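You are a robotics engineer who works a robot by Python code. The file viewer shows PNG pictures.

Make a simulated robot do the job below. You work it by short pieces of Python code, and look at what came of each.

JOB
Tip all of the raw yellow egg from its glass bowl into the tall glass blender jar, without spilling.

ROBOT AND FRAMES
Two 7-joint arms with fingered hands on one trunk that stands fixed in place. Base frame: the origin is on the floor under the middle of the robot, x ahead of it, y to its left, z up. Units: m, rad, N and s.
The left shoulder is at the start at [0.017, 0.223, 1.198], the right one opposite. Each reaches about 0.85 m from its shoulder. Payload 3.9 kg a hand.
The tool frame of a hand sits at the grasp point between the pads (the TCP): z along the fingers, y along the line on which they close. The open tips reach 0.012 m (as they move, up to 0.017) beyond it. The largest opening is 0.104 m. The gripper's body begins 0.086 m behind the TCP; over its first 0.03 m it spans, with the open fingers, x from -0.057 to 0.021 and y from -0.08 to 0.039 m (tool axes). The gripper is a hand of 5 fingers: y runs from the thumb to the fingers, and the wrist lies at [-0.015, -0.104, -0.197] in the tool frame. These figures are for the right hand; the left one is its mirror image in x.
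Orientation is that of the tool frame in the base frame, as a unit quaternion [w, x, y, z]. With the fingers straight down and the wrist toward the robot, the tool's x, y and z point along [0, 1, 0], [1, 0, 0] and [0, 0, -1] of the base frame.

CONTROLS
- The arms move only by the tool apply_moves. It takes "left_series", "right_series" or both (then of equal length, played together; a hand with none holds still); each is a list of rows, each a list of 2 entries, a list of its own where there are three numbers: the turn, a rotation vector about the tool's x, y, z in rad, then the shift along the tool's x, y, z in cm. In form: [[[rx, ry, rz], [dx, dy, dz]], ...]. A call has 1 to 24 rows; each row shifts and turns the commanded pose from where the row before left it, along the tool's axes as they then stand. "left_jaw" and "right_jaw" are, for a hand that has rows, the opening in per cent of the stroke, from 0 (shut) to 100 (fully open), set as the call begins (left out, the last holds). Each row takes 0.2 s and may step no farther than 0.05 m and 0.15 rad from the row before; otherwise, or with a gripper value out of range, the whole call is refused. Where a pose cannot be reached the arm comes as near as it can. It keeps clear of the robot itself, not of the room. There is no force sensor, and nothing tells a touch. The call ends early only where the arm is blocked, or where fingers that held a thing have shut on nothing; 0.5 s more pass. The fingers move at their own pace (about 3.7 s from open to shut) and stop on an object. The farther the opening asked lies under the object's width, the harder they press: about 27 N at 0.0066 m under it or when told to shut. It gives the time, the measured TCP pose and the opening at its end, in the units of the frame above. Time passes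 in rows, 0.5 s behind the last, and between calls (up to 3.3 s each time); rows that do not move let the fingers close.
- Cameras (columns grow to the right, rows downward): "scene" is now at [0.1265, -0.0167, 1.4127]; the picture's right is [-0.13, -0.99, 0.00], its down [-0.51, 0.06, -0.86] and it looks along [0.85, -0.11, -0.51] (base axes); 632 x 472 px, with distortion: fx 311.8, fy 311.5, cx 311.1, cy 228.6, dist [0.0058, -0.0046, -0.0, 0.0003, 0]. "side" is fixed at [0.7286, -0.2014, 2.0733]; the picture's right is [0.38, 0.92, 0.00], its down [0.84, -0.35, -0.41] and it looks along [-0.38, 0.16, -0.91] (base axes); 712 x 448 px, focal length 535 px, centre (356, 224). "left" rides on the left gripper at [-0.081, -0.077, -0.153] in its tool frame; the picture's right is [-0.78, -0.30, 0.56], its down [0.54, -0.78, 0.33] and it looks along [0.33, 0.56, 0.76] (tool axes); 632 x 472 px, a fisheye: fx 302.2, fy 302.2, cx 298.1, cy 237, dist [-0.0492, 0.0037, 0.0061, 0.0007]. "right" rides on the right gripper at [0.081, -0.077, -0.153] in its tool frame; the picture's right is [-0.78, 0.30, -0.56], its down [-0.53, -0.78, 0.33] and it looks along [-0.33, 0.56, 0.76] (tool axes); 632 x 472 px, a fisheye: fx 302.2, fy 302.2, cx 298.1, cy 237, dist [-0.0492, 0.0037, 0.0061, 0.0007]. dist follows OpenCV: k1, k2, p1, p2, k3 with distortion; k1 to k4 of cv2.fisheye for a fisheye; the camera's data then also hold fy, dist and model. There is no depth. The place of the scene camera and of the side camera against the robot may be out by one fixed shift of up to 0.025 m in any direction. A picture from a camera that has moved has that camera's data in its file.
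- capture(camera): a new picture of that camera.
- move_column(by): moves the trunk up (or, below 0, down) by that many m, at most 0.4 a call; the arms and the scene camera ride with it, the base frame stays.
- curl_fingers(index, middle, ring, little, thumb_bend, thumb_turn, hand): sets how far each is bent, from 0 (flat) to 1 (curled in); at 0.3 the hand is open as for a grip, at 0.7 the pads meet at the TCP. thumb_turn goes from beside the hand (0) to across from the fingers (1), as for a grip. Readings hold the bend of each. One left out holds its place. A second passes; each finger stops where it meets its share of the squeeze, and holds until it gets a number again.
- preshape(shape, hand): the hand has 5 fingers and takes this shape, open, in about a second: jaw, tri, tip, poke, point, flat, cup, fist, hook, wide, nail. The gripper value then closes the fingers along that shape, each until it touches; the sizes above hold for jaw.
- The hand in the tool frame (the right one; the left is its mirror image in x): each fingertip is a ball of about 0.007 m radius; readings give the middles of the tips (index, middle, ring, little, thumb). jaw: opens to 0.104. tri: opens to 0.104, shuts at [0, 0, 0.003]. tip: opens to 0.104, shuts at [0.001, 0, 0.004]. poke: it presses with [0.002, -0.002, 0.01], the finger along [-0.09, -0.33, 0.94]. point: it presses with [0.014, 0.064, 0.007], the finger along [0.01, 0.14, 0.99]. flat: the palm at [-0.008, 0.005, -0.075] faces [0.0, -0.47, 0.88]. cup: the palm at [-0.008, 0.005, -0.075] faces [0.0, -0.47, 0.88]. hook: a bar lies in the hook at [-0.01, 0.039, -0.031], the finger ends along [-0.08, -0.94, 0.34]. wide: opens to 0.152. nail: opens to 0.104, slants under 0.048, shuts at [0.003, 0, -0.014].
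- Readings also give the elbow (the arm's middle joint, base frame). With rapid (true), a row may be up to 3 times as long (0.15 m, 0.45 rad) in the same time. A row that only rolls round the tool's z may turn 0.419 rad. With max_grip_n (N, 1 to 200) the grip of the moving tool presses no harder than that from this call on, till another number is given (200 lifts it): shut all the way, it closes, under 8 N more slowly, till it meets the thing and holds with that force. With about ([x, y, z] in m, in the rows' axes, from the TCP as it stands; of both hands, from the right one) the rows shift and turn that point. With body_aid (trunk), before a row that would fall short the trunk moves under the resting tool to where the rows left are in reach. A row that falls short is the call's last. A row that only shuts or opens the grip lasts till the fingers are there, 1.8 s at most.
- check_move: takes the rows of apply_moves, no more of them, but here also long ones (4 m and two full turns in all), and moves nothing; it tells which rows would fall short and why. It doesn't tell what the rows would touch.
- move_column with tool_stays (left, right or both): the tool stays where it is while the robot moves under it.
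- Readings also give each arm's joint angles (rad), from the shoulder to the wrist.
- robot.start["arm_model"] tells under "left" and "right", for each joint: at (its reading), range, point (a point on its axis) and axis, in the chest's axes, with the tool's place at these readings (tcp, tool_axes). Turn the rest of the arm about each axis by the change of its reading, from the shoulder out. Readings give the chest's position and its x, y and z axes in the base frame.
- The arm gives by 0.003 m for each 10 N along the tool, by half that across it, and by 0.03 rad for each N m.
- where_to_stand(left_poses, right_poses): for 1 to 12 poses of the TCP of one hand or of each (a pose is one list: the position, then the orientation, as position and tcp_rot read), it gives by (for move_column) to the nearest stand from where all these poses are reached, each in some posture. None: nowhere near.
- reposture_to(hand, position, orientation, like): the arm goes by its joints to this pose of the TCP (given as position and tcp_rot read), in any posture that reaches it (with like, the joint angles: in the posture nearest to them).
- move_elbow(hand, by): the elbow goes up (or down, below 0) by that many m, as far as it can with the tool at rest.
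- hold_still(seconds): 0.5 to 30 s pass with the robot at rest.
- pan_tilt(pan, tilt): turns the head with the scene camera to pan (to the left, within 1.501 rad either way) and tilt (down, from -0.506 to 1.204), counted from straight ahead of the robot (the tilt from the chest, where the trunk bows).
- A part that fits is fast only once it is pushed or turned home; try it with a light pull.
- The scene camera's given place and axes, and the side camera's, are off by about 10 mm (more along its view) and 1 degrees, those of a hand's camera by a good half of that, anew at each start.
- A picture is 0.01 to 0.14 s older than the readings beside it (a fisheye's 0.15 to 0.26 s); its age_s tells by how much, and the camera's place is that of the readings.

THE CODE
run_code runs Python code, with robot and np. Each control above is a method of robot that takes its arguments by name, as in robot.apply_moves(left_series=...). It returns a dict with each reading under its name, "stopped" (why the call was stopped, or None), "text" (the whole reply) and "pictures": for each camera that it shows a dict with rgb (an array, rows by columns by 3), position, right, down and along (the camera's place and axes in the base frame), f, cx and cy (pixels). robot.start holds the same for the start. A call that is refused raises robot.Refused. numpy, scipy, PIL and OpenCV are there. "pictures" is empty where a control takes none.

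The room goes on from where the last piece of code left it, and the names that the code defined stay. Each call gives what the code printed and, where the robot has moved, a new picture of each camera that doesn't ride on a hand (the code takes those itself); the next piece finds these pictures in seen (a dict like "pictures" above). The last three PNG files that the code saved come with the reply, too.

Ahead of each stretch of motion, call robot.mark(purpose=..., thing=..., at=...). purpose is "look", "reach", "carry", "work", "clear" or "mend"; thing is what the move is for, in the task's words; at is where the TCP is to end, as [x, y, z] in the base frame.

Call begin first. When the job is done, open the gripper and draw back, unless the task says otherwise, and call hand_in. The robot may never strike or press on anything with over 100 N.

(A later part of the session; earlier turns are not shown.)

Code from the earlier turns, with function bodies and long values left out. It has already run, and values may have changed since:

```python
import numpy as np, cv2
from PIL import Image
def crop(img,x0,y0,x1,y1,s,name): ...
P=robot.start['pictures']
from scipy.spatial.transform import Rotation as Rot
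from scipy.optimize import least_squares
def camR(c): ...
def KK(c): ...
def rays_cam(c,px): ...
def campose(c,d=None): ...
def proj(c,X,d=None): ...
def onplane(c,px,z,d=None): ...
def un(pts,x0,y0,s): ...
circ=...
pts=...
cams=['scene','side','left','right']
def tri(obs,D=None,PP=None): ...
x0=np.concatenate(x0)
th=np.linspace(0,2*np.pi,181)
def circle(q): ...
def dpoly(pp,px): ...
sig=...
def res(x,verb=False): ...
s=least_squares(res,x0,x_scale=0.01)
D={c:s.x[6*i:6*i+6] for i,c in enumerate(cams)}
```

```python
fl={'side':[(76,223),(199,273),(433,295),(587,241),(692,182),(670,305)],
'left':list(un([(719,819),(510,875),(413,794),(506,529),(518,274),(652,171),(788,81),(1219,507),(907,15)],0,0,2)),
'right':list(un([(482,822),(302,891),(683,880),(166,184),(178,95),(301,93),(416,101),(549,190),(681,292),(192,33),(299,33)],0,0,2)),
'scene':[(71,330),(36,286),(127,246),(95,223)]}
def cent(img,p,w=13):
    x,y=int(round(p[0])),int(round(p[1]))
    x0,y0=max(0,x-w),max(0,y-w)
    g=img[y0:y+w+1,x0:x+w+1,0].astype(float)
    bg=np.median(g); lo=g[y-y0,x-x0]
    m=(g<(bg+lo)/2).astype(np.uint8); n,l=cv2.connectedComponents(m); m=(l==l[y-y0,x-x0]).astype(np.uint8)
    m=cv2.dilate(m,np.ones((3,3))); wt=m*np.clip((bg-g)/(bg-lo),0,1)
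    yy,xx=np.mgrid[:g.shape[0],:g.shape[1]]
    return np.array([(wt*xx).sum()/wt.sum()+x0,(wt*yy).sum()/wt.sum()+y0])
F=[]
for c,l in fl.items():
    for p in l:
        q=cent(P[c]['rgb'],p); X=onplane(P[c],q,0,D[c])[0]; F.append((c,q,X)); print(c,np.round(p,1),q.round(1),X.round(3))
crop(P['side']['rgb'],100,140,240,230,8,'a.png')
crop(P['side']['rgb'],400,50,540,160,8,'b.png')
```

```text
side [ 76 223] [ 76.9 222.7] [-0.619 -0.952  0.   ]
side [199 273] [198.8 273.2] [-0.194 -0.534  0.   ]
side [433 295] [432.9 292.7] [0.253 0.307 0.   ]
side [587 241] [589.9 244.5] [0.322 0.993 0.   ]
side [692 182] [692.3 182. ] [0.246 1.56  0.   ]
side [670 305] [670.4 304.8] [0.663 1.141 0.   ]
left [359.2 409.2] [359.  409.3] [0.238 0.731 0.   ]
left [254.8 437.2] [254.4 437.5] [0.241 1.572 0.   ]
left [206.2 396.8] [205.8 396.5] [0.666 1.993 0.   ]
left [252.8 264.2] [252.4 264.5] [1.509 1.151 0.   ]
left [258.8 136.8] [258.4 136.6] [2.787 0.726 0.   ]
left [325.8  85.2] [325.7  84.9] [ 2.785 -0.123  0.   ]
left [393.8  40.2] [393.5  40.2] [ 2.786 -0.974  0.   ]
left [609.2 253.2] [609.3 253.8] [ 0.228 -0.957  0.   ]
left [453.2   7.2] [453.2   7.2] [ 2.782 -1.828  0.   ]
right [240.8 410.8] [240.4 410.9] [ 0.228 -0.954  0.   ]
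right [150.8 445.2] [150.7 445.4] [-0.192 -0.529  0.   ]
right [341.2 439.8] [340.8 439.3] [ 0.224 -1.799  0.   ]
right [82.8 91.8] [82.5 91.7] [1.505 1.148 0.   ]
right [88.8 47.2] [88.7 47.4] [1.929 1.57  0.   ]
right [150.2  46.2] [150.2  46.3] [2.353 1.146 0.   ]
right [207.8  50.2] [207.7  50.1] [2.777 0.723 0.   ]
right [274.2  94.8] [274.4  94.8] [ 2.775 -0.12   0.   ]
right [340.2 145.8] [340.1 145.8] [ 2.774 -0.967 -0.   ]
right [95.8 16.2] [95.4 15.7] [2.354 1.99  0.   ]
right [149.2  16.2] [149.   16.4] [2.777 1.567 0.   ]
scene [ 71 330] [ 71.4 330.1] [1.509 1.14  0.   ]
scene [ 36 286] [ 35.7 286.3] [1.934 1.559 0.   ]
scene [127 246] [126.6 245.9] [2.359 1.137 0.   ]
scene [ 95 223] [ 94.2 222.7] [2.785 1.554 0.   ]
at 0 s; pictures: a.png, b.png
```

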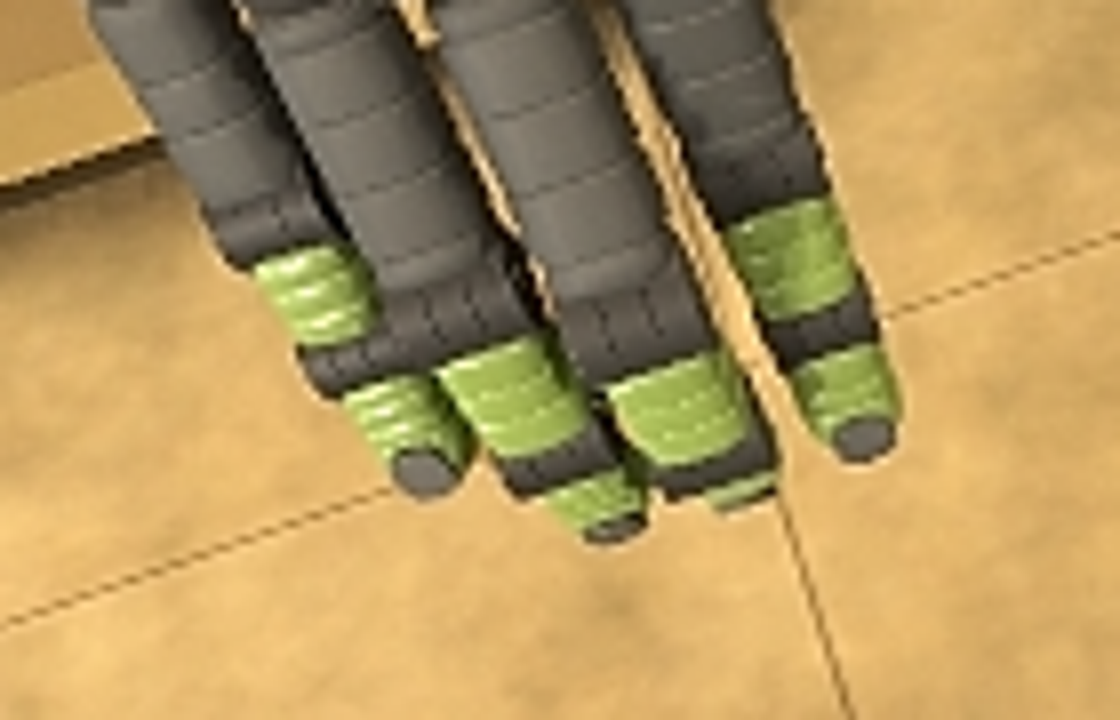

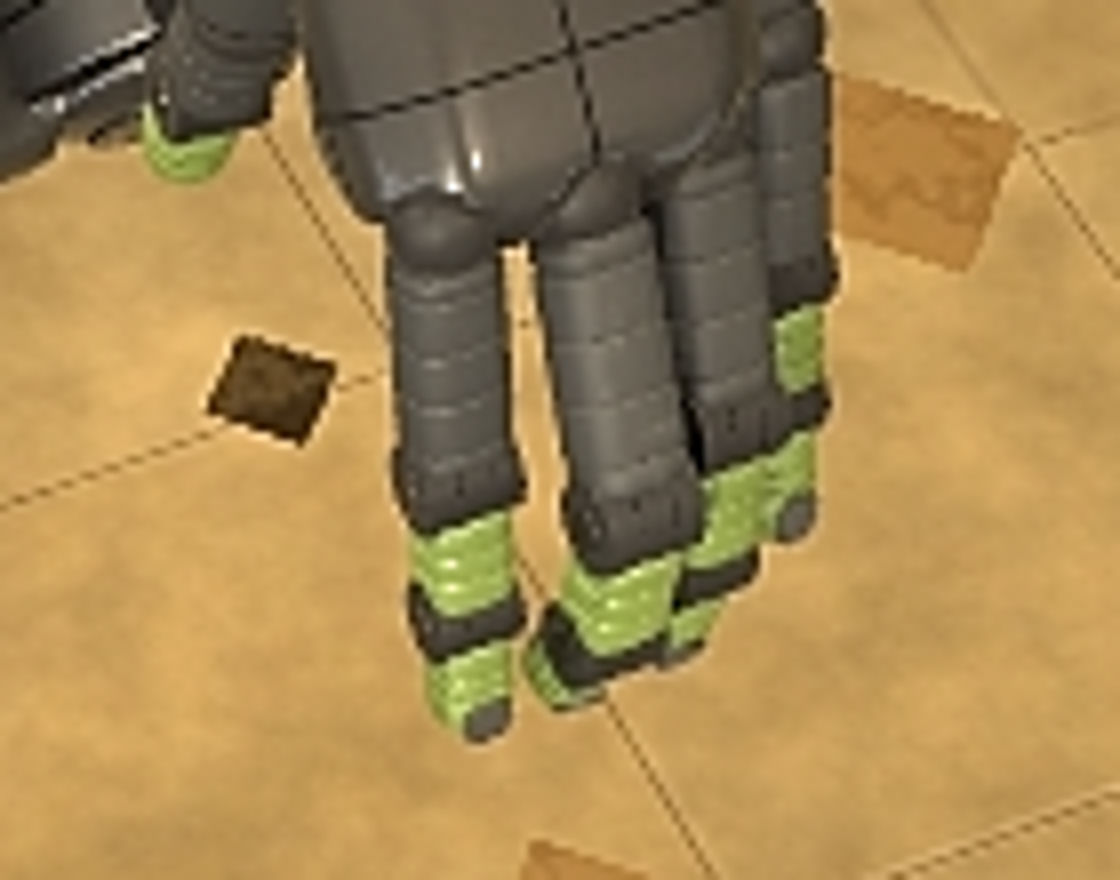

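```python
def q2R(q): return Rot.from_quat([q[1],q[2],q[3],q[0]]).as_matrix()
def R2q(R):
    q=Rot.from_matrix(R).as_quat(); return [q[3],q[0],q[1],q[2]]
S=robot.start
G=[]
for c,q,X in F:
    ij=np.round((X[:2]-[0.235,0.31])/0.424)
    if np.linalg.norm(ij*0.424+[0.235,0.31]-X[:2])<0.04 and not (c=='side' and abs(q[0]-433)<2): G.append((c,q,ij))
for p in [(434,99),(587,241)]:
    q=cent(P['side']['rgb'],p,9);X=onplane(P['side'],q,0,D['side'])[0];print(q,X)
    ij=np.round((X[:2]-[0.235,0.31])/0.424)
    if np.linalg.norm(ij*0.424+[0.235,0.31]-X[:2])<0.04: G.append(('side',q,ij))
def tips(r,h): return np.array(r[h+'_position'])+np.array(r[h+'_fingertips'])@q2R(r[h+'_tcp_rot']).T
print((proj(P['side'],tips(S,'right'),D['side'])-[100,140]+.5)*8)
print((proj(P['side'],tips(S,'left'),D['side'])-[400,50]+.5)*8)
print((proj(P['right'],tips(S,'right'),D['right'])+.5)*2)
print((proj(P['left'],tips(S,'left'),D['left'])+.5)*2)
names=list(pts)
def res2(x,verb=False):
    r=[res(x[:-4],verb)]; D={c:x[6*i:6*i+6] for i,c in enumerate(cams)}
    ox,oy,sp,a=x[-4:]
    for c,q,ij in G:
        X=[ox+sp*(np.cos(a)*ij[0]-np.sin(a)*ij[1]),oy+sp*(np.sin(a)*ij[0]+np.cos(a)*ij[1]),0]
        e=proj(P[c],X,D[c])[0]-q; r.append(e/0.4)
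        if verb: print(c,ij,e.round(2))
    zz=np.array([x[36+3*names.index(n)+2] for n in ['bFL','bFR','bBL','bBR']]); r.append((zz-zz.mean())/0.002)
    return np.concatenate(r)
s2=least_squares(res2,np.r_[s.x,0.235,0.31,0.424,0],x_scale=0.01); res2(s2.x,True)
D={c:s2.x[6*i:6*i+6] for i,c in enumerate(cams)}
for c in cams: print(c,D[c].round(4))
print(s2.x[-4:],np.sqrt(np.diag(np.linalg.inv(s2.jac.T@s2.jac)))[24:36].round(4))
print((proj(P['side'],tips(S,'right'),D['side'])-[100,140]+.5)*8)
print((proj(P['side'],tips(S,'left'),D['side'])-[400,50]+.5)*8)
```

```text
[433.60349315  98.23157534] [-0.59978349  0.72976329  0.        ]
[589.40981013 244.30379747] [0.3200527  0.99151477 0.        ]
[[ 857.77353759  451.73713544]
 [ 749.15288037  509.29286293]
 [ 610.97471112  540.33535194]
 [ 447.45887791  504.36356203]
 [ 591.28842392 -195.32122958]]
[[456.38407091 723.83345958]
 [553.77514561 701.57457874]
 [657.1554955  647.06661698]
 [755.22794677 540.13406589]
 [175.86518119 173.609313  ]]
[[628.06362202 441.42910623]
 [660.39792512 461.54596753]
 [700.99381665 482.78313615]
 [760.48845967 492.2881209 ]
 [534.33938859 754.8693975 ]]
[[566.99076541 443.00510851]
 [533.72492923 465.82860097]
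 [491.60046865 486.54855605]
 [431.96488518 493.9347211 ]
 [659.77307451 766.91070993]]
bowl scene [ 0.4573 -0.3216  0.9739  0.0591] 0.32 0.06
bowl side [ 0.4573 -0.3216  0.9739  0.0591] 0.32 -0.07
bowl left [ 0.4573 -0.3216  0.9739  0.0591] 0.19 -0.03
bowl right [ 0.4573 -0.3216  0.9739  0.0591] 0.2 0.05
egg scene [ 0.457  -0.3206  0.9477  0.0475] 0.76 -0.74
egg side [ 0.457  -0.3206  0.9477  0.0475] 0.12 0.16
egg left [ 0.457  -0.3206  0.9477  0.0475] 0.2 0.07
egg right [ 0.457  -0.3206  0.9477  0.0475] 0.25 0.59
jar scene [ 0.5774 -0.0021  1.2593  0.0709] 0.22 0.05
jar side [ 0.5774 -0.0021  1.2593  0.0709] 0.33 0.13
jar left [ 0.5774 -0.0021  1.2593  0.0709] 0.33 -0.06
jar right [ 0.5774 -0.0021  1.2593  0.0709] 0.41 -0.17
spout scene [ 0.627  -0.0676  1.2601] [-0.4  0.1]
spout side [ 0.627  -0.0676  1.2601] [ 0.3 -0. ]
spout left [ 0.627  -0.0676  1.2601] [ 0.7 -0.5]
spout right [ 0.627  -0.0676  1.2601] [-0.2 -0.1]
hub scene [ 0.577  -0.0018  1.0807] [-0. -0.]
hub side [ 0.577  -0.0018  1.0807] [-0.  0.]
corner scene [0.4061 0.3267 0.9088] [ 0.2 -0.3]
corner side [0.4061 0.3267 0.9088] [-0.2  0.9]
corner left [0.4061 0.3267 0.9088] [0.  1.1]
corner right [0.4061 0.3267 0.9088] [-1.2 -0. ]
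spice scene [ 0.584  -0.4295  1.059 ] [-0.  -0.6]
spice side [ 0.584  -0.4295  1.059 ] [-0.1  0.4]
spice left [ 0.584  -0.4295  1.059 ] [0.6 0.7]
spice right [ 0.584  -0.4295  1.059 ] [-0.5 -0.2]
bFL scene [ 0.5556 -0.2366  0.9485] [1.  0.6]
bFL side [ 0.5556 -0.2366  0.9485] [-1.6 -0.7]
bFL left [ 0.5556 -0.2366  0.9485] [-1.6  0.4]
bFL right [ 0.5556 -0.2366  0.9485] [-0.  -2.5]
bFR scene [ 0.5476 -0.6081  0.949 ] [-0.   0.4]
bFR left [ 0.5476 -0.6081  0.949 ] [ 0.2 -1.1]
bFR right [ 0.5476 -0.6081  0.949 ] [-0.7  0.1]
bBL scene [ 0.8396 -0.2415  0.9489] [0.8 0.1]
bBL left [ 0.8396 -0.2415  0.9489] [-0.6 -0.1]
bBL right [ 0.8396 -0.2415  0.9489] [-0.4 -0.1]
bBR scene [ 0.8333 -0.6148  0.9493] [0.  0.6]
bBR left [ 0.8333 -0.6148  0.9493] [-0.2 -0.3]
bBR right [ 0.8333 -0.6148  0.9493] [ 0.1 -0. ]
side [-2. -3.] [-0.07  0.01]
side [-1. -2.] [0.21 0.09]
side [0. 3.] [0.02 0.03]
side [1. 2.] [-0.01 -0.16]
left [0. 1.] [-0.1   0.05]
left [0. 3.] [-0.07 -0.12]
left [1. 4.] [0.02 0.09]
left [3. 2.] [0.02 0.1 ]
left [6. 1.] [0.13 0.07]
left [ 6. -1.] [ 0.13 -0.04]
left [ 6. -3.] [0.31 0.02]
left [-0. -3.] [-0.16 -0.2 ]
left [ 6. -5.] [ 0.05 -0.  ]
right [-0. -3.] [0.05 0.01]
right [-1. -2.] [ 0.15 -0.07]
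right [-0. -5.] [0.12 0.03]
right [3. 2.] [-0.1  -0.13]
right [4. 3.] [ 0.02 -0.06]
right [5. 2.] [-0.16 -0.05]
right [6. 1.] [-0.1  0. ]
right [ 6. -1.] [0.14 0.18]
right [ 6. -3.] [0.24 0.35]
right [5. 4.] [-0.07 -0.08]
right [6. 3.] [-0.1 -0.1]
scene [3. 2.] [ 0.02 -0.1 ]
scene [4. 3.] [ 0.08 -0.01]
scene [5. 2.] [-0.03  0.06]
scene [6. 3.] [-0.24  0.12]
side [-2.  1.] [0.06 0.01]
scene [ 0.0011  0.0102 -0.0036 -0.0066  0.0102  0.0055]
side [ 0.0016 -0.0005  0.0087  0.002  -0.0061  0.0086]
left [-0.0008 -0.0017  0.0023 -0.0035  0.0024 -0.001 ]
right [ 0.0012  0.0012 -0.0023  0.0023 -0.0099  0.0004]
[ 0.2286743   0.31429775  0.42182525 -0.00523411] [0.0031 0.0031 0.0036 0.0003 0.0031 0.0031 0.0036 0.0003 0.0032 0.003
 0.0029 0.0004]
[[ 877.06053512  443.64096657]
 [ 768.58978918  500.38977706]
 [ 631.01911724  530.43026854]
 [ 469.34402651  493.03655516]
 [ 612.70615884 -199.7495214 ]]
[[463.65863409 730.83086782]
 [560.41422403 709.24807708]
 [663.33252924 655.51704286]
 [761.44499654 549.35317868]
 [185.28288163 184.1886083 ]]
at 0 s; pictures: none, as the robot has not moved
```

```python
B=np.array([0.4573,-0.3216,0.9739]); J=np.array([0.5774,-0.0021,1.2593])
ims=[robot.capture(camera='scene')['pictures']['scene']['rgb'].astype(float) for _ in range(4)]
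av=np.mean(ims,0); av=(255*(av/255)**0.6).astype(np.uint8)
def overlay(img,c,d,curves,box,s,name,dots=None):
    x0,y0,x1,y1=box
    im=np.ascontiguousarray(np.array(Image.fromarray(img[y0:y1,x0:x1]).resize(((x1-x0)*s,(y1-y0)*s),Image.BICUBIC)))
    for cu in curves:
        pp=((proj(c,cu,d)-[x0,y0]+.5)*s-.5).round().astype(np.int32); cv2.polylines(im,[pp],False,(0,200,255),1)
    if dots is not None:
        for p in ((proj(c,dots,d)-[x0,y0]+.5)*s-.5).round().astype(int): cv2.circle(im,(int(p[0]),int(p[1])),3,(255,0,0),-1)
    Image.fromarray(im).save(name)
crop(av,400,280,520,380,8,'a.png')
overlay(av,P['scene'],D['scene'],[circle([B[0],B[1],z,r]) for z,r in [(0.974,0.061),(0.948,0.051),(0.928,0.042),(0.912,0.028)]],(400,280,520,380),8,'b.png')
# counter front edge
for c,l in {'scene':[(100,426),(300,401),(500,375),(620,359)],'side':[(20,433),(150,381),(350,301),(480,249)]}.items():
    print(c,onplane(P[c],l,0.91,D[c]).round(3))
print('handle',tri({'scene':un([(105,275)],170,120,4)[0],'right':un([(85,290)],70,100,6)[0],'side':un([(640,175)],340,230,5)[0]},D))
print('bottle top',tri({'scene':un([(765,90)],340,170,4)[0],'left':un([(1115,155)],0,0,2)[0]},D))
print('vein',tri({'scene':(158,345),'side':un([(812,388)],340,230,5)[0],'left':un([(714,600)],0,0,2)[0],'right':un([(125,378)],0,0,2)[0]},D))
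AM=S['arm_model']['right']; CP=np.array(S['chest position']); CR=np.array(S['chest axes']).T
def fk(q,AM=AM):
    R=np.eye(3);t=np.zeros(3);ps=[]
    for i in range(7):
        a=np.array(AM['axis'][i]);a=a/np.linalg.norm(a);p=np.array(AM['point'][i])
        ps.append(CP+CR@(R@p+t))
        Ri=Rot.from_rotvec(a*(q[i]-AM['at'][i])).as_matrix()
        t=t+R@(p-Ri@p);R=R@Ri
    return CP+CR@(R@np.array(AM['tcp'])+t),CR@R@np.array(AM['tool_axes']).T,np.array(ps)
print(fk(AM['at']))
print(fk(S['arm_model']['left']['at'],S['arm_model']['left'])[2])
```

```text
scene [[ 0.405  0.261  0.91 ]
 [ 0.402 -0.04   0.91 ]
 [ 0.4   -0.387  0.91 ]
 [ 0.399 -0.624  0.91 ]]
side [[ 0.399 -0.81   0.91 ]
 [ 0.4   -0.543  0.91 ]
 [ 0.403 -0.089  0.91 ]
 [ 0.406  0.236  0.91 ]]
handle [0.51337876 0.08084719 1.23822598]
bottle top [ 0.59158762 -0.4948726   1.16174457]
vein [0.54136935 0.21733961 0.90547857]
(array([ 0.35678897, -0.25187186,  1.55674717]), array([[-1.8584000e-04,  9.9996423e-01,  9.9770000e-05],
       [ 9.9999972e-01,  1.8560000e-04,  1.1093400e-03],
       [ 1.1950800e-03,  9.9850000e-05, -9.9996385e-01]]), array([[ 0.01706574, -0.15458446,  1.19836248],
       [ 0.01709354, -0.22408446,  1.19832078],
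       [ 0.04713649, -0.2629248 ,  1.28350813],
       [ 0.12324047, -0.33532028,  1.48831533],
       [ 0.16407011, -0.3263591 ,  1.57787639],
       [ 0.25234213, -0.26713232,  1.75396537],
       [ 0.28540806, -0.26709276,  1.70997016]]))
[[0.01693816 0.15251566 1.1983468 ]
 [0.01691036 0.22201566 1.1983885 ]
 [0.06158213 0.24938222 1.28156769]
 [0.16721893 0.29420144 1.48104273]
 [0.20108831 0.23706982 1.55432547]
 [0.25721819 0.0869129  1.68314025]
 [0.29028412 0.08695246 1.63914504]]
at 0 s; pictures: a.png, b.png
```

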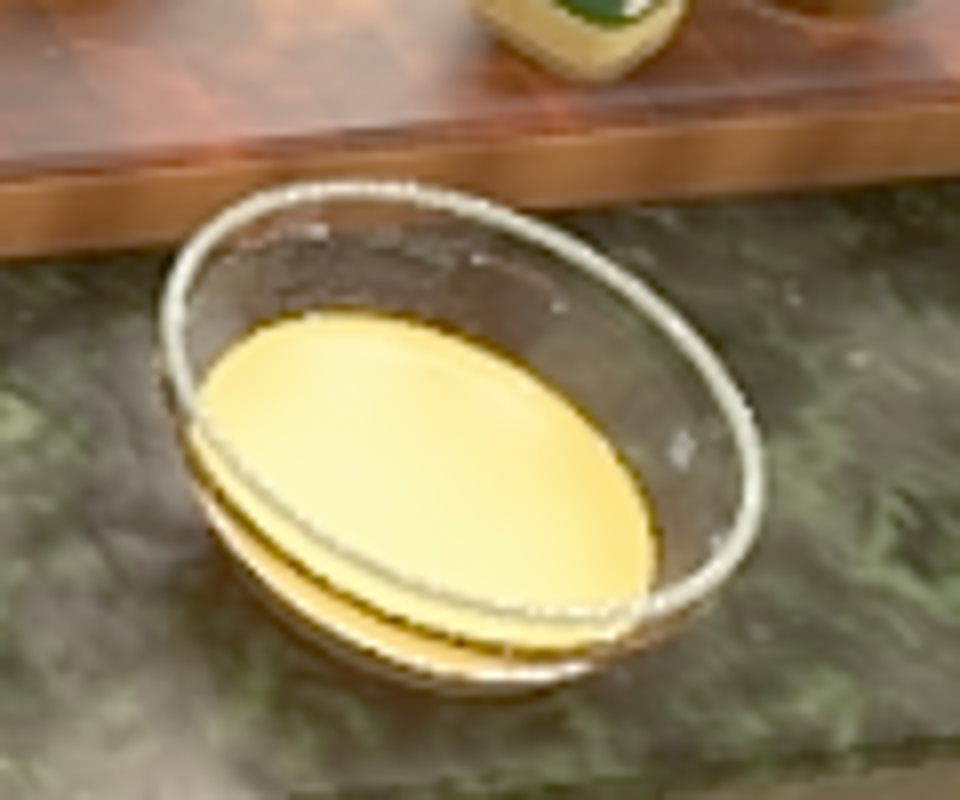

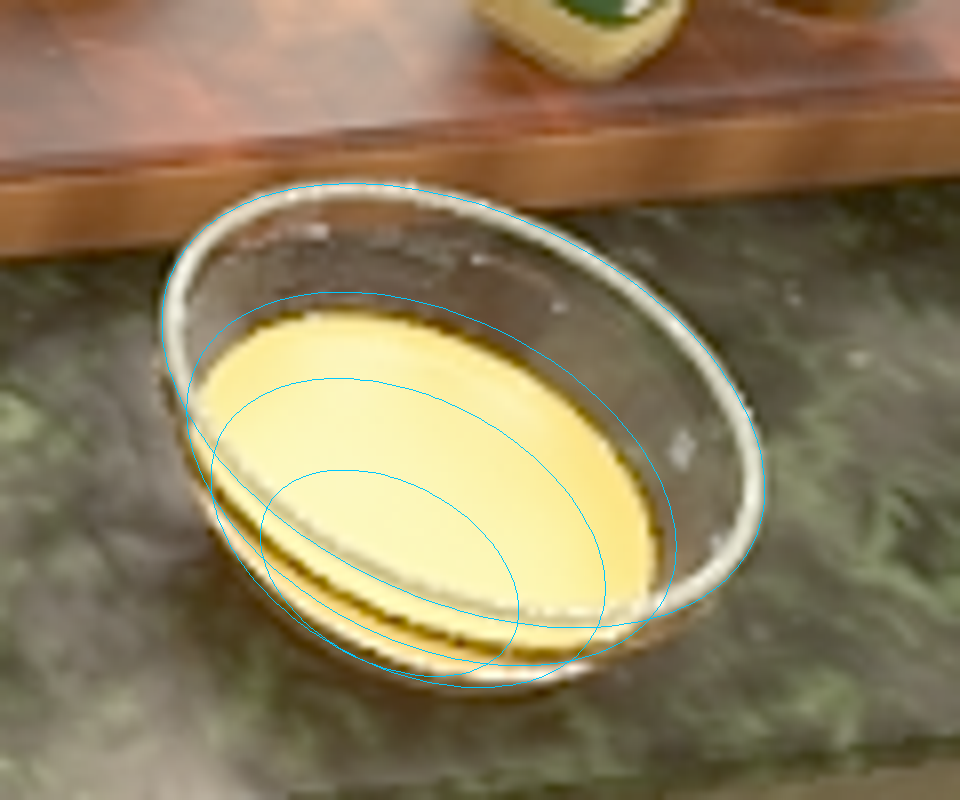

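```python
rad=np.radians
def Rz(a): return Rot.from_euler('z',a,degrees=True).as_matrix()
def Rx(a): return Rot.from_euler('x',a,degrees=True).as_matrix()
def Ry(a): return Rot.from_euler('y',a,degrees=True).as_matrix()
R0=np.array([[0,0,1],[0,-1,0],[1,0,0.]]).T
def Rg(psi,th_,phi): return Rz(psi)@Rx(-phi)@Ry(th_)@R0
def rows_from(p0,Ra,poses):
    out=[]
    for p,R in poses:
        out.append([Rot.from_matrix(Ra.T@R).as_rotvec().tolist(),(100*Ra.T@(p-p0)).tolist()]); p0,Ra=p,R
    return out
lo,hi=np.array(AM['range']).T
def ik(p,R,q0):
    def f(q):
        a,b,_=fk(q); return np.r_[(a-p)*10,Rot.from_matrix(b@R.T).as_rotvec()*2,(q-q0)*0.02]
    r=least_squares(f,np.clip(q0,lo+1e-3,hi-1e-3),bounds=(lo,hi)); return r.x,np.linalg.norm(r.fun[:6])
def interp(a,b,n):
    rv=Rot.from_matrix(b[1]@a[1].T).as_rotvec()
    return [(a[0]+(b[0]-a[0])*t,Rot.from_rotvec(rv*t).as_matrix()@a[1]) for t in np.linspace(0,1,n+1)[1:]]
cur=(np.array(S['right_position']),q2R(S['right_tcp_rot']))
def plan(psi,th_,phi,beta,pd):
    R=Rg(psi,th_,phi); h=Rz(psi)@[1,0,0]
    g=B+h*0.010+[0,0,-0.015]
    pre=g-h*0.05+[0,0,0.07]
    cb=R.T@(B-g)
    def pour(t,hl):
        Ru=Rg(pd-beta,th_,phi); u=Rz(pd)@[1,0,0]; T=Rot.from_rotvec(np.cross([0,0,1],u)*rad(t)).as_matrix()
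        lip=J-u*0.02+[0,0,hl]; c=lip-T@u*0.06; Rt=T@Ru
        return (c-Rt@cb,Rt)
    return [(pre,R),(g,R),(g+[0,0,0.36],R),pour(0,0.09),pour(30,0.06),pour(60,0.04),pour(90,0.03),pour(115,0.03)]
for prm in [(45,40,3,40,90),(45,40,3,40,105),(50,40,3,35,80)]:
    W=plan(*prm); q=np.array(AM['at']); a=cur; print(prm)
    for w in W:
        for p,R in interp(a,w,8): q,e=ik(p,R,q)
        ps=fk(q)[2]; print(q.round(2),round(e,3),'elb',ps[3].round(2),'wr',ps[5].round(2),'cam',(w[0]+w[1]@[0.081,-0.077,-0.153]).round(3)); a=w
    print(robot.check_move(right_series=rows_from(*cur,W))['text'])
```

```text
(45, 40, 3, 40, 90)
[ 2.45  1.85 -2.55  2.35  0.55 -0.81  1.99] 0.0 elb [-0.02 -0.54  1.13] wr [ 0.24 -0.39  1.14] cam [ 0.323 -0.336  1.185]
[ 2.03  1.38 -2.55  2.23 -0.05 -0.79  2.83] 0.0 elb [ 0.09 -0.54  1.21] wr [ 0.27 -0.35  1.07] cam [ 0.358 -0.3    1.115]
[ 2.74  1.28 -2.05  2.03  1.39 -1.21  1.85] 0.0 elb [ 0.07 -0.53  1.29] wr [ 0.27 -0.35  1.43] cam [ 0.358 -0.3    1.475]
[ 2.45  0.51 -1.97  1.63  1.36 -1.03  2.22] 0.0 elb [ 0.22 -0.37  1.42] wr [ 0.4  -0.13  1.44] cam [ 0.477 -0.07   1.49 ]
[ 2.52  0.32 -2.05  1.52  1.35 -1.22  1.88] 0.0 elb [ 0.22 -0.31  1.45] wr [ 0.4  -0.07  1.45] cam [0.477 0.007 1.465]
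[ 2.55  0.08 -2.15  1.42  1.3  -1.35  1.57] 0.0 elb [ 0.21 -0.23  1.46] wr [0.4  0.01 1.44] cam [0.477 0.076 1.411]
[ 2.55 -0.15 -2.26  1.34  1.21 -1.42  1.28] 0.0 elb [ 0.21 -0.16  1.45] wr [0.4  0.07 1.39] cam [0.477 0.119 1.337]
[ 2.54 -0.31 -2.38  1.31  1.11 -1.44  1.05] 0.0 elb [ 0.21 -0.11  1.44] wr [0.4  0.11 1.34] cam [0.477 0.126 1.273]
every row is in reach
right fingertips at the last pose, as now bent (base frame): [[0.632, 0.005, 1.37], [0.627, -0.003, 1.384], [0.618, -0.008, 1.399], [0.601, 0.0, 1.414], [0.54, -0.034, 1.31]]
(45, 40, 3, 40, 105)
[ 2.45  1.85 -2.55  2.35  0.55 -0.81  1.99] 0.0 elb [-0.02 -0.54  1.13] wr [ 0.24 -0.39  1.14] cam [ 0.323 -0.336  1.185]
[ 2.03  1.38 -2.55  2.23 -0.05 -0.79  2.83] 0.0 elb [ 0.09 -0.54  1.21] wr [ 0.27 -0.35  1.07] cam [ 0.358 -0.3    1.115]
[ 2.74  1.28 -2.05  2.03  1.39 -1.21  1.85] 0.0 elb [ 0.07 -0.53  1.29] wr [ 0.27 -0.35  1.43] cam [ 0.358 -0.3    1.475]
[ 2.36  0.57 -1.92  1.51  1.54 -0.82  1.81] 0.0 elb [ 0.23 -0.39  1.39] wr [ 0.43 -0.17  1.44] cam [ 0.498 -0.093  1.49 ]
[ 2.46  0.41 -2.03  1.5   1.38 -0.97  1.63] 0.0 elb [ 0.22 -0.34  1.43] wr [ 0.42 -0.11  1.45] cam [ 0.478 -0.019  1.465]
[ 2.54  0.22 -2.14  1.51  1.22 -1.09  1.47] 0.0 elb [ 0.21 -0.28  1.46] wr [ 0.4  -0.04  1.44] cam [0.46  0.048 1.411]
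[ 2.6   0.01 -2.25  1.53  1.06 -1.19  1.33] 0.0 elb [ 0.2  -0.21  1.47] wr [0.38 0.02 1.39] cam [0.449 0.089 1.337]
[ 2.62 -0.17 -2.36  1.56  0.92 -1.25  1.21] 0.0 elb [ 0.2  -0.16  1.47] wr [0.37 0.06 1.34] cam [0.447 0.095 1.273]
every row is in reach
right fingertips at the last pose, as now bent (base frame): [[0.628, 0.019, 1.37], [0.625, 0.01, 1.384], [0.618, 0.003, 1.399], [0.6, 0.006, 1.414], [0.549, -0.043, 1.31]]
(50, 40, 3, 35, 80)
[ 2.46  1.87 -2.52  2.3   0.7  -0.72  1.79] 0.0 elb [-0.03 -0.54  1.12] wr [ 0.24 -0.4   1.14] cam [ 0.324 -0.347  1.185]
[ 2.04  1.43 -2.55  2.2  -0.05 -0.65  2.75] 0.0 elb [ 0.08 -0.55  1.21] wr [ 0.28 -0.37  1.07] cam [ 0.357 -0.309  1.115]
[ 2.7   1.31 -2.01  2.    1.46 -1.16  1.72] 0.0 elb [ 0.07 -0.54  1.29] wr [ 0.28 -0.37  1.43] cam [ 0.357 -0.309  1.475]
[ 2.47  0.49 -1.96  1.67  1.33 -1.13  2.34] 0.0 elb [ 0.21 -0.36  1.42] wr [ 0.38 -0.11  1.44] cam [ 0.464 -0.06   1.49 ]
[ 2.52  0.27 -2.03  1.5   1.41 -1.34  1.91] 0.0 elb [ 0.22 -0.29  1.45] wr [ 0.39 -0.05  1.46] cam [0.478 0.017 1.47 ]
[ 2.52  0.01 -2.12  1.29  1.39 -1.49  1.52] 0.0 elb [ 0.22 -0.21  1.45] wr [0.4  0.03 1.45] cam [0.49  0.089 1.419]
[ 2.48 -0.24 -2.24  1.11  1.32 -1.58  1.13] 0.0 elb [ 0.23 -0.13  1.43] wr [0.42 0.1  1.41] cam [0.498 0.135 1.346]
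[ 2.42 -0.4  -2.37  1.01  1.22 -1.59  0.83] 0.0 elb [ 0.23 -0.08  1.41] wr [0.42 0.14 1.36] cam [0.5   0.145 1.281]
right hand would fall short: row 7, 8 (row 7: the arm would meet the other arm; short by 0.023 m and 0.506 rad; another posture of the arm reaches the last pose; with body_aid the robot looks for a place from which the rows are in reach)
right fingertips at the last pose, as now bent (base frame): [[0.634, -0.007, 1.366], [0.628, -0.014, 1.38], [0.62, -0.017, 1.395], [0.606, -0.006, 1.412], [0.531, -0.025, 1.313]]
at 0 s; pictures: scene, side
```

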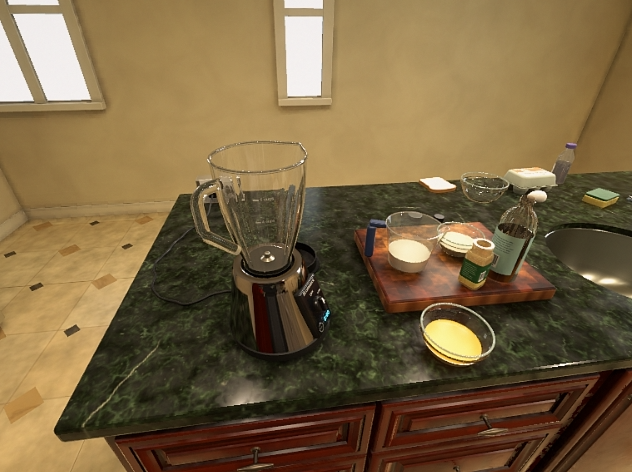

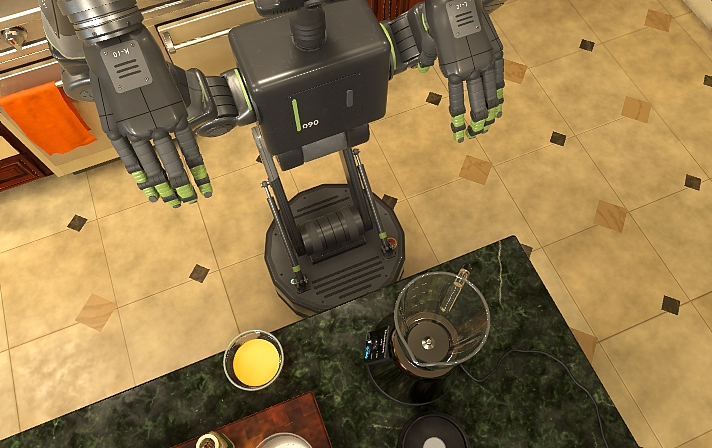

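```python
def ik_e(p,R,q0,ez):
    def f(q):
        a,b,ps=fk(q); return np.r_[(a-p)*10,Rot.from_matrix(b@R.T).as_rotvec()*2,(q-q0)*0.002,(ps[3][2]-ez)*0.5]
    r=least_squares(f,np.clip(q0,lo+1e-3,hi-1e-3),bounds=(lo,hi)); return r.x,np.linalg.norm(r.fun[:6])
W=plan(50,42,3,40,115); q=np.array(AM['at']); a=cur
for i,w in enumerate(W):
    for p,R in interp(a,w,8): q,e=ik(p,R,q)
    a=w; qq=q.copy(); z0=fk(q)[2][3][2]; print('pose',i,w[0].round(3),'wr',fk(q)[2][5].round(2),'cam',(w[0]+w[1]@[0.081,-0.077,-0.153]).round(3))
    for k,ez in enumerate(np.arange(z0,z0-0.33,-0.02)):
        qq,e=ik_e(*w,qq,ez)
        if k%4==0: print('   ',qq.round(2),round(e,3),fk(qq)[2][3].round(2))
print(robot.check_move(right_series=rows_from(*cur,W))['text'])
```

```text
pose 0 [ 0.432 -0.352  1.029] wr [ 0.25 -0.4   1.14] cam [ 0.328 -0.343  1.187]
    [ 2.42  1.84 -2.49  2.3   0.7  -0.75  1.81] 0.0 [-0.02 -0.54  1.13]
    [ 2.54  1.89 -2.57  2.3   0.73 -0.79  1.74] 0.005 [-0.02 -0.54  1.11]
    [ 2.54  1.89 -2.57  2.3   0.74 -0.79  1.73] 0.01 [-0.02 -0.54  1.11]
    [ 2.55  1.9  -2.57  2.3   0.74 -0.79  1.72] 0.016 [-0.02 -0.54  1.11]
    [ 2.55  1.91 -2.57  2.3   0.75 -0.79  1.71] 0.023 [-0.03 -0.54  1.11]
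pose 1 [ 0.464 -0.314  0.959] wr [ 0.28 -0.36  1.07] cam [ 0.36  -0.305  1.117]
    [ 2.06  1.42 -2.55  2.21  0.02 -0.67  2.68] 0.0 [ 0.08 -0.55  1.21]
    [ 0.13  1.38 -0.46  2.21  0.26 -0.71  2.21] 0.0 [ 0.04 -0.54  1.13]
    [-0.1   1.11 -0.07  2.21  0.43 -0.82  1.81] 0.0 [ 0.02 -0.52  1.05]
    [-0.09  0.8   0.11  2.21  0.53 -0.97  1.42] 0.0 [ 0.01 -0.46  0.97]
    [ 0.03  0.33  0.33  2.21  0.53 -1.24  0.93] 0.0 [ 0.04 -0.34  0.89]
pose 2 [ 0.464 -0.314  1.319] wr [ 0.28 -0.36  1.43] cam [ 0.36  -0.305  1.477]
    [ 2.73  1.29 -2.04  1.99  1.48 -1.18  1.71] 0.0 [ 0.07 -0.53  1.29]
    [ 1.59  1.2  -0.68  1.99  1.27 -1.56  1.63] 0.0 [ 0.15 -0.52  1.21]
    [ 1.28  0.76 -0.07  1.99  0.92 -2.01  1.39] 0.001 [ 0.25 -0.45  1.14]
    [ 1.28  0.76 -0.07  1.99  0.92 -2.01  1.39] 0.004 [ 0.25 -0.45  1.14]
    [ 1.28  0.76 -0.06  1.99  0.92 -2.01  1.39] 0.008 [ 0.25 -0.45  1.14]
pose 3 [ 0.614 -0.065  1.334] wr [ 0.47 -0.19  1.45] cam [ 0.516 -0.1    1.493]
    [ 2.28  0.56 -1.86  1.36  1.77 -0.79  1.42] 0.0 [ 0.24 -0.38  1.38]
    [ 1.92  0.55 -1.26  1.36  1.38 -1.12  1.42] 0.0 [ 0.29 -0.38  1.3 ]
    [ 1.6   0.35 -0.64  1.36  0.97 -1.47  1.27] 0.0 [ 0.33 -0.32  1.22]
    [ 1.45 -0.08 -0.01  1.36  0.36 -1.77  0.89] 0.001 [ 0.34 -0.2   1.17]
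    [ 1.45 -0.08 -0.01  1.36  0.36 -1.77  0.89] 0.005 [ 0.34 -0.2   1.17]
pose 4 [ 0.614 -0.065  1.332] wr [ 0.44 -0.13  1.46] cam [ 0.483 -0.03   1.465]
    [ 2.41  0.44 -2.    1.42  1.48 -0.86  1.37] 0.0 [ 0.23 -0.35  1.41]
    [ 2.06  0.48 -1.44  1.42  1.16 -1.19  1.27] 0.0 [ 0.28 -0.36  1.33]
    [ 1.73  0.36 -0.9   1.42  0.82 -1.48  1.08] 0.0 [ 0.32 -0.32  1.25]
    [ 1.46 -0.12 -0.15  1.42  0.12 -1.75  0.55] 0.0 [ 0.34 -0.18  1.17]
    [ 1.45 -0.22 -0.03  1.42 -0.02 -1.76  0.44] 0.003 [ 0.34 -0.15  1.17]
pose 5 [ 0.608 -0.053  1.337] wr [ 0.41 -0.06  1.44] cam [0.454 0.032 1.408]
    [ 2.52  0.28 -2.12  1.51  1.19 -0.95  1.36] 0.0 [ 0.22 -0.3   1.45]
    [ 2.17  0.38 -1.61  1.51  0.91 -1.27  1.15] 0.0 [ 0.28 -0.33  1.37]
    [ 1.85  0.32 -1.15  1.51  0.63 -1.5   0.91] 0.0 [ 0.32 -0.31  1.29]
    [ 1.57  0.12 -0.69  1.51  0.26 -1.66  0.58] 0.0 [ 0.34 -0.25  1.21]
    [ 1.37 -0.38 -0.09  1.51 -0.38 -1.63  0.  ] 0.001 [ 0.32 -0.1   1.15]
pose 6 [ 0.598 -0.031  1.342] wr [ 0.38 -0.01  1.39] cam [0.437 0.069 1.332]
    [ 2.59  0.1  -2.24  1.61  0.93 -1.07  1.33] 0.0 [ 0.21 -0.24  1.47]
    [ 2.23  0.26 -1.76  1.61  0.66 -1.37  1.02] 0.0 [ 0.28 -0.29  1.39]
    [ 1.92  0.26 -1.37  1.61  0.4  -1.53  0.74] 0.0 [ 0.32 -0.29  1.31]
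    [ 1.65  0.15 -1.    1.61  0.12 -1.61  0.43] 0.0 [ 0.34 -0.26  1.23]
    [ 1.38 -0.1  -0.61  1.61 -0.25 -1.58  0.04] 0.0 [ 0.34 -0.18  1.15]
pose 7 [ 0.588 -0.01   1.343] wr [0.37 0.03 1.34] cam [0.435 0.073 1.268]
    [ 2.62 -0.06 -2.35  1.67  0.73 -1.18  1.27] 0.0 [ 0.2  -0.19  1.47]
    [ 2.24  0.17 -1.88  1.67  0.43 -1.44  0.86] 0.0 [ 0.28 -0.26  1.39]
    [ 1.94  0.21 -1.53  1.67  0.19 -1.54  0.56] 0.0 [ 0.32 -0.27  1.31]
    [ 1.67  0.16 -1.21  1.67 -0.06 -1.56  0.26] 0.0 [ 0.34 -0.26  1.23]
    [ 1.41  0.01 -0.89  1.67 -0.31 -1.5  -0.06] 0.0 [ 0.34 -0.21  1.15]
every row is in reach
right fingertips at the last pose, as now bent (base frame): [[0.624, 0.027, 1.371], [0.622, 0.018, 1.385], [0.616, 0.01, 1.399], [0.597, 0.011, 1.414], [0.557, -0.047, 1.31]]
at 0 s; pictures: scene, side
```

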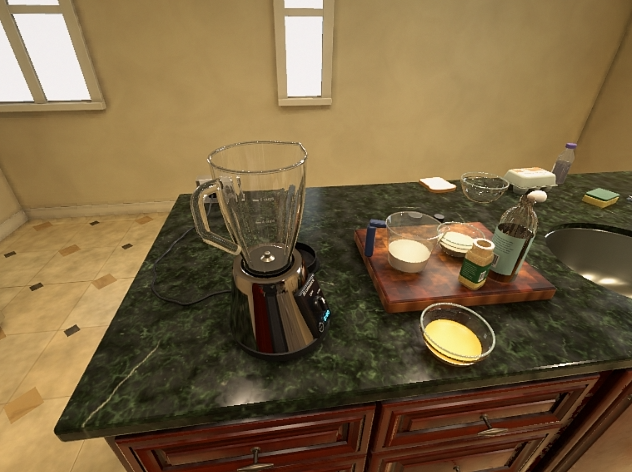

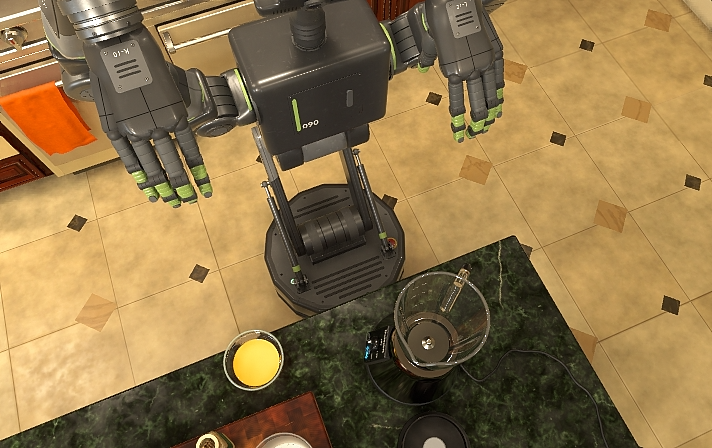

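```python
PSI,TH,PHI=45,45,3
R=Rg(PSI,TH,PHI); h=Rz(PSI)@[1,0,0]
g=B+h*0.008+[0,0,-0.015]
pre=g-h*0.065+[0,0,0.085]
for ez in [1.0,1.05,1.1]:
    qp,e=ik_e(pre,R,np.array([-0.1,1.1,0,2.3,0.6,-1.0,1.6]),ez); print(qp.round(2),e,fk(qp)[2][[3,5]].round(2))
    q0=np.array(AM['at']); d=(pre-cur[0]); d/=np.linalg.norm(d)
    for t in np.linspace(0,1,11):
        p,Rr,ps=fk(q0+(qp-q0)*t); v=p-cur[0]
        print('  ',p.round(3),np.linalg.norm(v-d*(v@d)).round(3),'z axis',Rr[:,2].round(2),'to bottle',np.linalg.norm(p-[0.59,-0.495,min(p[2],1.17)]).round(3))
```

```text
[-0.16  0.89  0.47  2.38  0.75 -1.27  1.43] 2.042097237936241e-06 [[-0.   -0.48  1.  ]
 [ 0.23 -0.39  1.17]]
   [ 0.357 -0.252  1.557] 0.001 z axis [ 0.  0. -1.] to bottle 0.513
   [ 0.44  -0.218  1.468] 0.09 z axis [-0.11  0.02 -0.99] to bottle 0.434
   [ 0.493 -0.188  1.378] 0.153 z axis [-0.18  0.09 -0.98] to bottle 0.383
   [ 0.522 -0.167  1.296] 0.194 z axis [-0.22  0.21 -0.95] to bottle 0.358
   [ 0.535 -0.159  1.225] 0.214 z axis [-0.23  0.35 -0.91] to bottle 0.345
   [ 0.538 -0.168  1.166] 0.215 z axis [-0.18  0.51 -0.84] to bottle 0.331
   [ 0.533 -0.194  1.116] 0.196 z axis [-0.08  0.63 -0.78] to bottle 0.306
   [ 0.519 -0.235  1.077] 0.159 z axis [ 0.07  0.69 -0.72] to bottle 0.27
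   [ 0.493 -0.283  1.049] 0.109 z axis [ 0.24  0.67 -0.7 ] to bottle 0.233
   [ 0.457 -0.329  1.038] 0.052 z axis [ 0.4   0.59 -0.7 ] to bottle 0.212
   [ 0.417 -0.362  1.044] 0.0 z axis [ 0.53  0.47 -0.71] to bottle 0.218
[-0.32  1.06  0.51  2.38  0.75 -1.13  1.58] 2.6488252538849114e-06 [[-0.02 -0.51  1.05]
 [ 0.23 -0.39  1.17]]
   [ 0.357 -0.252  1.557] 0.001 z axis [ 0.  0. -1.] to bottle 0.513
   [ 0.446 -0.223  1.464] 0.092 z axis [-0.11  0.05 -0.99] to bottle 0.425
   [ 0.503 -0.199  1.368] 0.155 z axis [-0.19  0.15 -0.97] to bottle 0.366
   [ 0.534 -0.185  1.28 ] 0.192 z axis [-0.22  0.29 -0.93] to bottle 0.333
   [ 0.548 -0.186  1.204] 0.206 z axis [-0.21  0.45 -0.87] to bottle 0.314
   [ 0.55  -0.203  1.14 ] 0.199 z axis [-0.14  0.59 -0.8 ] to bottle 0.294
   [ 0.54  -0.237  1.089] 0.172 z axis [-0.01  0.68 -0.74] to bottle 0.263
   [ 0.519 -0.281  1.052] 0.13 z axis [ 0.15  0.7  -0.7 ] to bottle 0.226
   [ 0.488 -0.324  1.031] 0.08 z axis [ 0.31  0.65 -0.7 ] to bottle 0.199
   [ 0.452 -0.355  1.03 ] 0.035 z axis [ 0.44  0.56 -0.7 ] to bottle 0.197
   [ 0.417 -0.362  1.044] 0.0 z axis [ 0.53  0.47 -0.71] to bottle 0.218
[-0.54  1.21  0.62  2.38  0.74 -1.    1.74] 4.558530861192793e-06 [[-0.03 -0.53  1.1 ]
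 [ 0.23 -0.39  1.17]]
   [ 0.357 -0.252  1.557] 0.001 z axis [ 0.  0. -1.] to bottle 0.513
   [ 0.453 -0.227  1.458] 0.097 z axis [-0.12  0.08 -0.99] to bottle 0.416
   [ 0.514 -0.208  1.356] 0.159 z axis [-0.2   0.21 -0.96] to bottle 0.35
   [ 0.546 -0.202  1.262] 0.192 z axis [-0.22  0.38 -0.9 ] to bottle 0.311
   [ 0.559 -0.212  1.18 ] 0.199 z axis [-0.18  0.54 -0.82] to bottle 0.285
   [ 0.558 -0.242  1.113] 0.182 z axis [-0.08  0.66 -0.75] to bottle 0.255
   [ 0.541 -0.285  1.061] 0.146 z axis [ 0.08  0.71 -0.7 ] to bottle 0.215
   [ 0.513 -0.333  1.028] 0.1 z axis [ 0.25  0.68 -0.69] to bottle 0.179
   [ 0.479 -0.371  1.018] 0.058 z axis [ 0.39  0.6  -0.7 ] to bottle 0.167
   [ 0.446 -0.383  1.027] 0.031 z axis [ 0.48  0.51 -0.71] to bottle 0.183
   [ 0.417 -0.362  1.044] 0.0 z axis [ 0.53  0.47 -0.71] to bottle 0.218
at 0 s; pictures: none, as the robot has not moved
```

```python
for PSI in [30,38,45]:
    R=Rg(PSI,TH,PHI); h=Rz(PSI)@[1,0,0]
    g=B+h*0.008+[0,0,-0.015]
    pre=g-h*0.03+[0,0,0.085]
    q=np.array(AM['at']); print(PSI)
    for i,(p,Rr) in enumerate(interp(cur,(pre,R),20)+interp((pre,R),(g,R),4)):
        q,e=ik(p,Rr,q)
        if i%4==3: print('  ',q.round(2),round(e,3),fk(q)[2][3].round(2),fk(q)[2][5].round(2))
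r=robot.check_move(right_series=rows_from(*cur,[(pre,R)])); print({k:v for k,v in r.items() if k!='pictures'})
```

```text
30
   [ 2.82  0.8  -1.78  1.44  1.87 -1.77  0.87] 0.0 [ 0.1  -0.45  1.42] [ 0.25 -0.29  1.64]
   [ 2.78  1.07 -1.85  1.89  1.71 -1.59  1.27] 0.0 [ 0.09 -0.5   1.36] [ 0.24 -0.3   1.52]
   [ 2.68  1.29 -1.96  2.22  1.42 -1.47  1.64] 0.0 [ 0.07 -0.53  1.29] [ 0.24 -0.31  1.4 ]
   [ 2.48  1.45 -2.13  2.42  0.99 -1.35  2.03] 0.0 [ 0.06 -0.55  1.24] [ 0.25 -0.31  1.28]
   [ 2.19  1.45 -2.33  2.45  0.45 -1.25  2.55] 0.0 [ 0.07 -0.55  1.22] [ 0.25 -0.31  1.17]
   [ 1.91  1.22 -2.4   2.3   0.17 -1.21  2.89] 0.0 [ 0.14 -0.53  1.22] [ 0.28 -0.3   1.08]
38
   [ 2.81  0.81 -1.77  1.43  1.88 -1.77  0.84] 0.0 [ 0.11 -0.45  1.42] [ 0.25 -0.29  1.64]
   [ 2.76  1.09 -1.84  1.87  1.73 -1.58  1.2 ] 0.0 [ 0.09 -0.5   1.35] [ 0.25 -0.31  1.52]
   [ 2.66  1.33 -1.94  2.19  1.46 -1.42  1.52] 0.0 [ 0.07 -0.54  1.28] [ 0.25 -0.33  1.4 ]
   [ 2.48  1.52 -2.11  2.38  1.05 -1.25  1.85] 0.0 [ 0.05 -0.55  1.22] [ 0.25 -0.34  1.29]
   [ 2.24  1.57 -2.35  2.41  0.5  -1.06  2.33] 0.0 [ 0.04 -0.55  1.2 ] [ 0.25 -0.34  1.17]
   [ 1.95  1.31 -2.43  2.28  0.13 -1.01  2.77] 0.0 [ 0.11 -0.54  1.22] [ 0.28 -0.32  1.08]
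45
   [ 2.8   0.81 -1.77  1.41  1.9  -1.77  0.81] 0.0 [ 0.11 -0.45  1.42] [ 0.25 -0.3   1.64]
   [ 2.74  1.1  -1.83  1.85  1.76 -1.56  1.14] 0.0 [ 0.09 -0.51  1.35] [ 0.25 -0.32  1.52]
   [ 2.64  1.35 -1.93  2.16  1.51 -1.38  1.42] 0.0 [ 0.07 -0.54  1.27] [ 0.25 -0.34  1.41]
   [ 2.47  1.56 -2.09  2.34  1.13 -1.17  1.69] 0.0 [ 0.04 -0.55  1.21] [ 0.25 -0.35  1.29]
   [ 2.27  1.64 -2.35  2.35  0.6  -0.9   2.11] 0.0 [ 0.02 -0.55  1.18] [ 0.26 -0.36  1.17]
   [ 1.99  1.38 -2.46  2.25  0.12 -0.83  2.65] 0.0 [ 0.09 -0.54  1.21] [ 0.28 -0.34  1.08]
{'stopped': None, 'text': 'every row is in reach\nright fingertips at the last pose, as now bent (base frame): [[0.487, -0.374, 1.05], [0.48, -0.383, 1.037], [0.47, -0.394, 1.028], [0.451, -0.41, 1.031], [0.401, -0.295, 1.04]]', 'every row is in reach': '', 'right fingertips at the last pose, as now bent (base frame)': [[0.487, -0.374, 1.05], [0.48, -0.383, 1.037], [0.47, -0.394, 1.028], [0.451, -0.41, 1.031], [0.401, -0.295, 1.04]]}
at 0 s; pictures: scene, side
```

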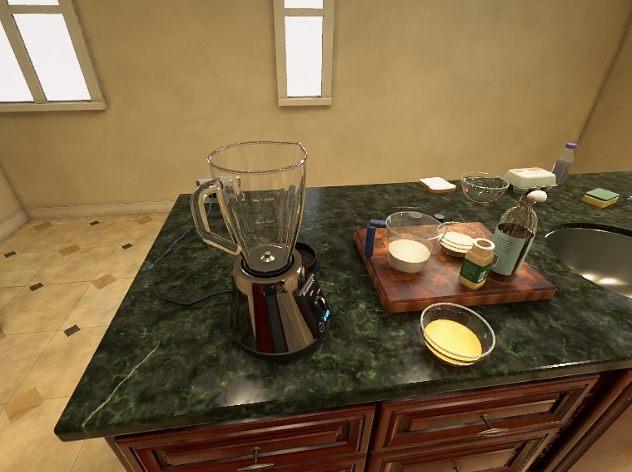

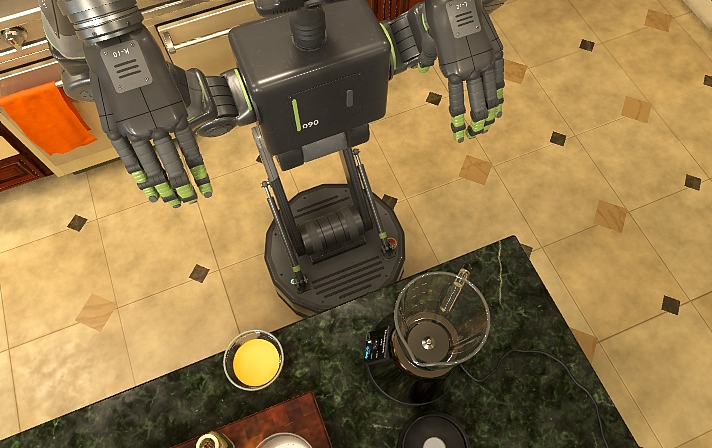

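```python
def show(r):
    for k in ['stopped','time_s','right_position','right_tcp_rot','right_gripper_width','right_shape','right_bend','right_fingertips','right_joint angles','right_elbow','chest position']: print(k,r.get(k))
def pose(r): return (np.array(r['right_position']),q2R(r['right_tcp_rot']))
def ease(n,a=0.25):
    t=(np.arange(n)+.5)/n; v=np.minimum(1,np.minimum(t,1-t)/a); v=np.sin(v*np.pi/2); return np.cumsum(v)/v.sum()
def seg(a,b,ts):
    rv=Rot.from_matrix(b[1]@a[1].T).as_rotvec()
    return [(a[0]+(b[0]-a[0])*t,Rot.from_rotvec(rv*t).as_matrix()@a[1]) for t in ts]
def lim(rows): return max(np.linalg.norm(r[0]) for r in rows),max(np.linalg.norm(r[1]) for r in rows)
PSI=42
R=Rg(PSI,TH,PHI); h=Rz(PSI)@[1,0,0]
g=B+h*0.008+[0,0,-0.015]
pre=g-h*0.022+[0,0,0.085]
robot.mark(purpose='reach',thing='glass bowl of raw egg',at=g.round(3).tolist())
r=robot.preshape(shape='wide',hand='right'); show(r); rw=r
Pw={c:robot.capture(camera=c)['pictures'][c] for c in ['side','right']}
rows=rows_from(*cur,seg(cur,(pre,R),ease(16))); print(lim(rows))
r=robot.apply_moves(right_series=rows); show(r); cmd=(pre,R)
P1={c:robot.capture(camera=c)['pictures'][c] for c in cams}; r1=r
overlay(P1['right']['rgb'],P1['right'],D['right'],[circle([*B,0.0591])],(0,0,632,472),2,'a.png',tips(r,'right'))
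overlay(P1['left']['rgb'],P1['left'],D['left'],[circle([*B,0.0591])],(432,100,632,340),4,'b.png',tips(r,'right'))
overlay(P1['scene']['rgb'],P1['scene'],D['scene'],[circle([*B,0.0591])],(392,200,632,400),5,'c.png',tips(r,'right'))
```

```text
stopped None
time_s 0.9
right_position [0.3567, -0.2513, 1.5561]
right_tcp_rot [-0.001, 0.707, 0.707, 0.001]
right_gripper_width 0.1488
right_shape wide
right_bend [0.14, 0.17, 0.16, 0.05, 0.0, 1.0]
right_fingertips [[0.0061, 0.0822, -0.0134], [-0.0111, 0.081, -0.0107], [-0.0283, 0.0795, -0.0127], [-0.0444, 0.0729, -0.0334], [-0.0008, -0.0834, -0.0144]]
right_joint angles [2.826, 0.405, -1.758, 0.705, 1.892, -2.011, 0.323]
right_elbow [0.1229, -0.334, 1.487]
chest position [-0.0229, -0.0018, 1.1987]
(np.float64(0.08503614599752485), np.float64(4.007251431547299))
stopped None
time_s 5.2
right_position [0.4462, -0.3323, 1.0444]
right_tcp_rot [-0.115, 0.858, 0.341, 0.366]
right_gripper_width 0.1515
right_shape wide
right_bend [0.14, 0.16, 0.13, 0.0, 0.0, 1.0]
right_fingertips [[0.0063, 0.0818, -0.0151], [-0.0115, 0.0833, -0.0136], [-0.0278, 0.083, -0.0168], [-0.0455, 0.078, -0.0375], [0.0002, -0.0827, -0.015]]
right_joint angles [1.948, 1.569, -2.046, 2.368, 0.541, -0.974, 2.243]
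right_elbow [0.0385, -0.5498, 1.1954]
chest position [-0.0236, -0.0012, 1.1999]
at 5 s; pictures: scene, side, a.png, b.png, c.png
```

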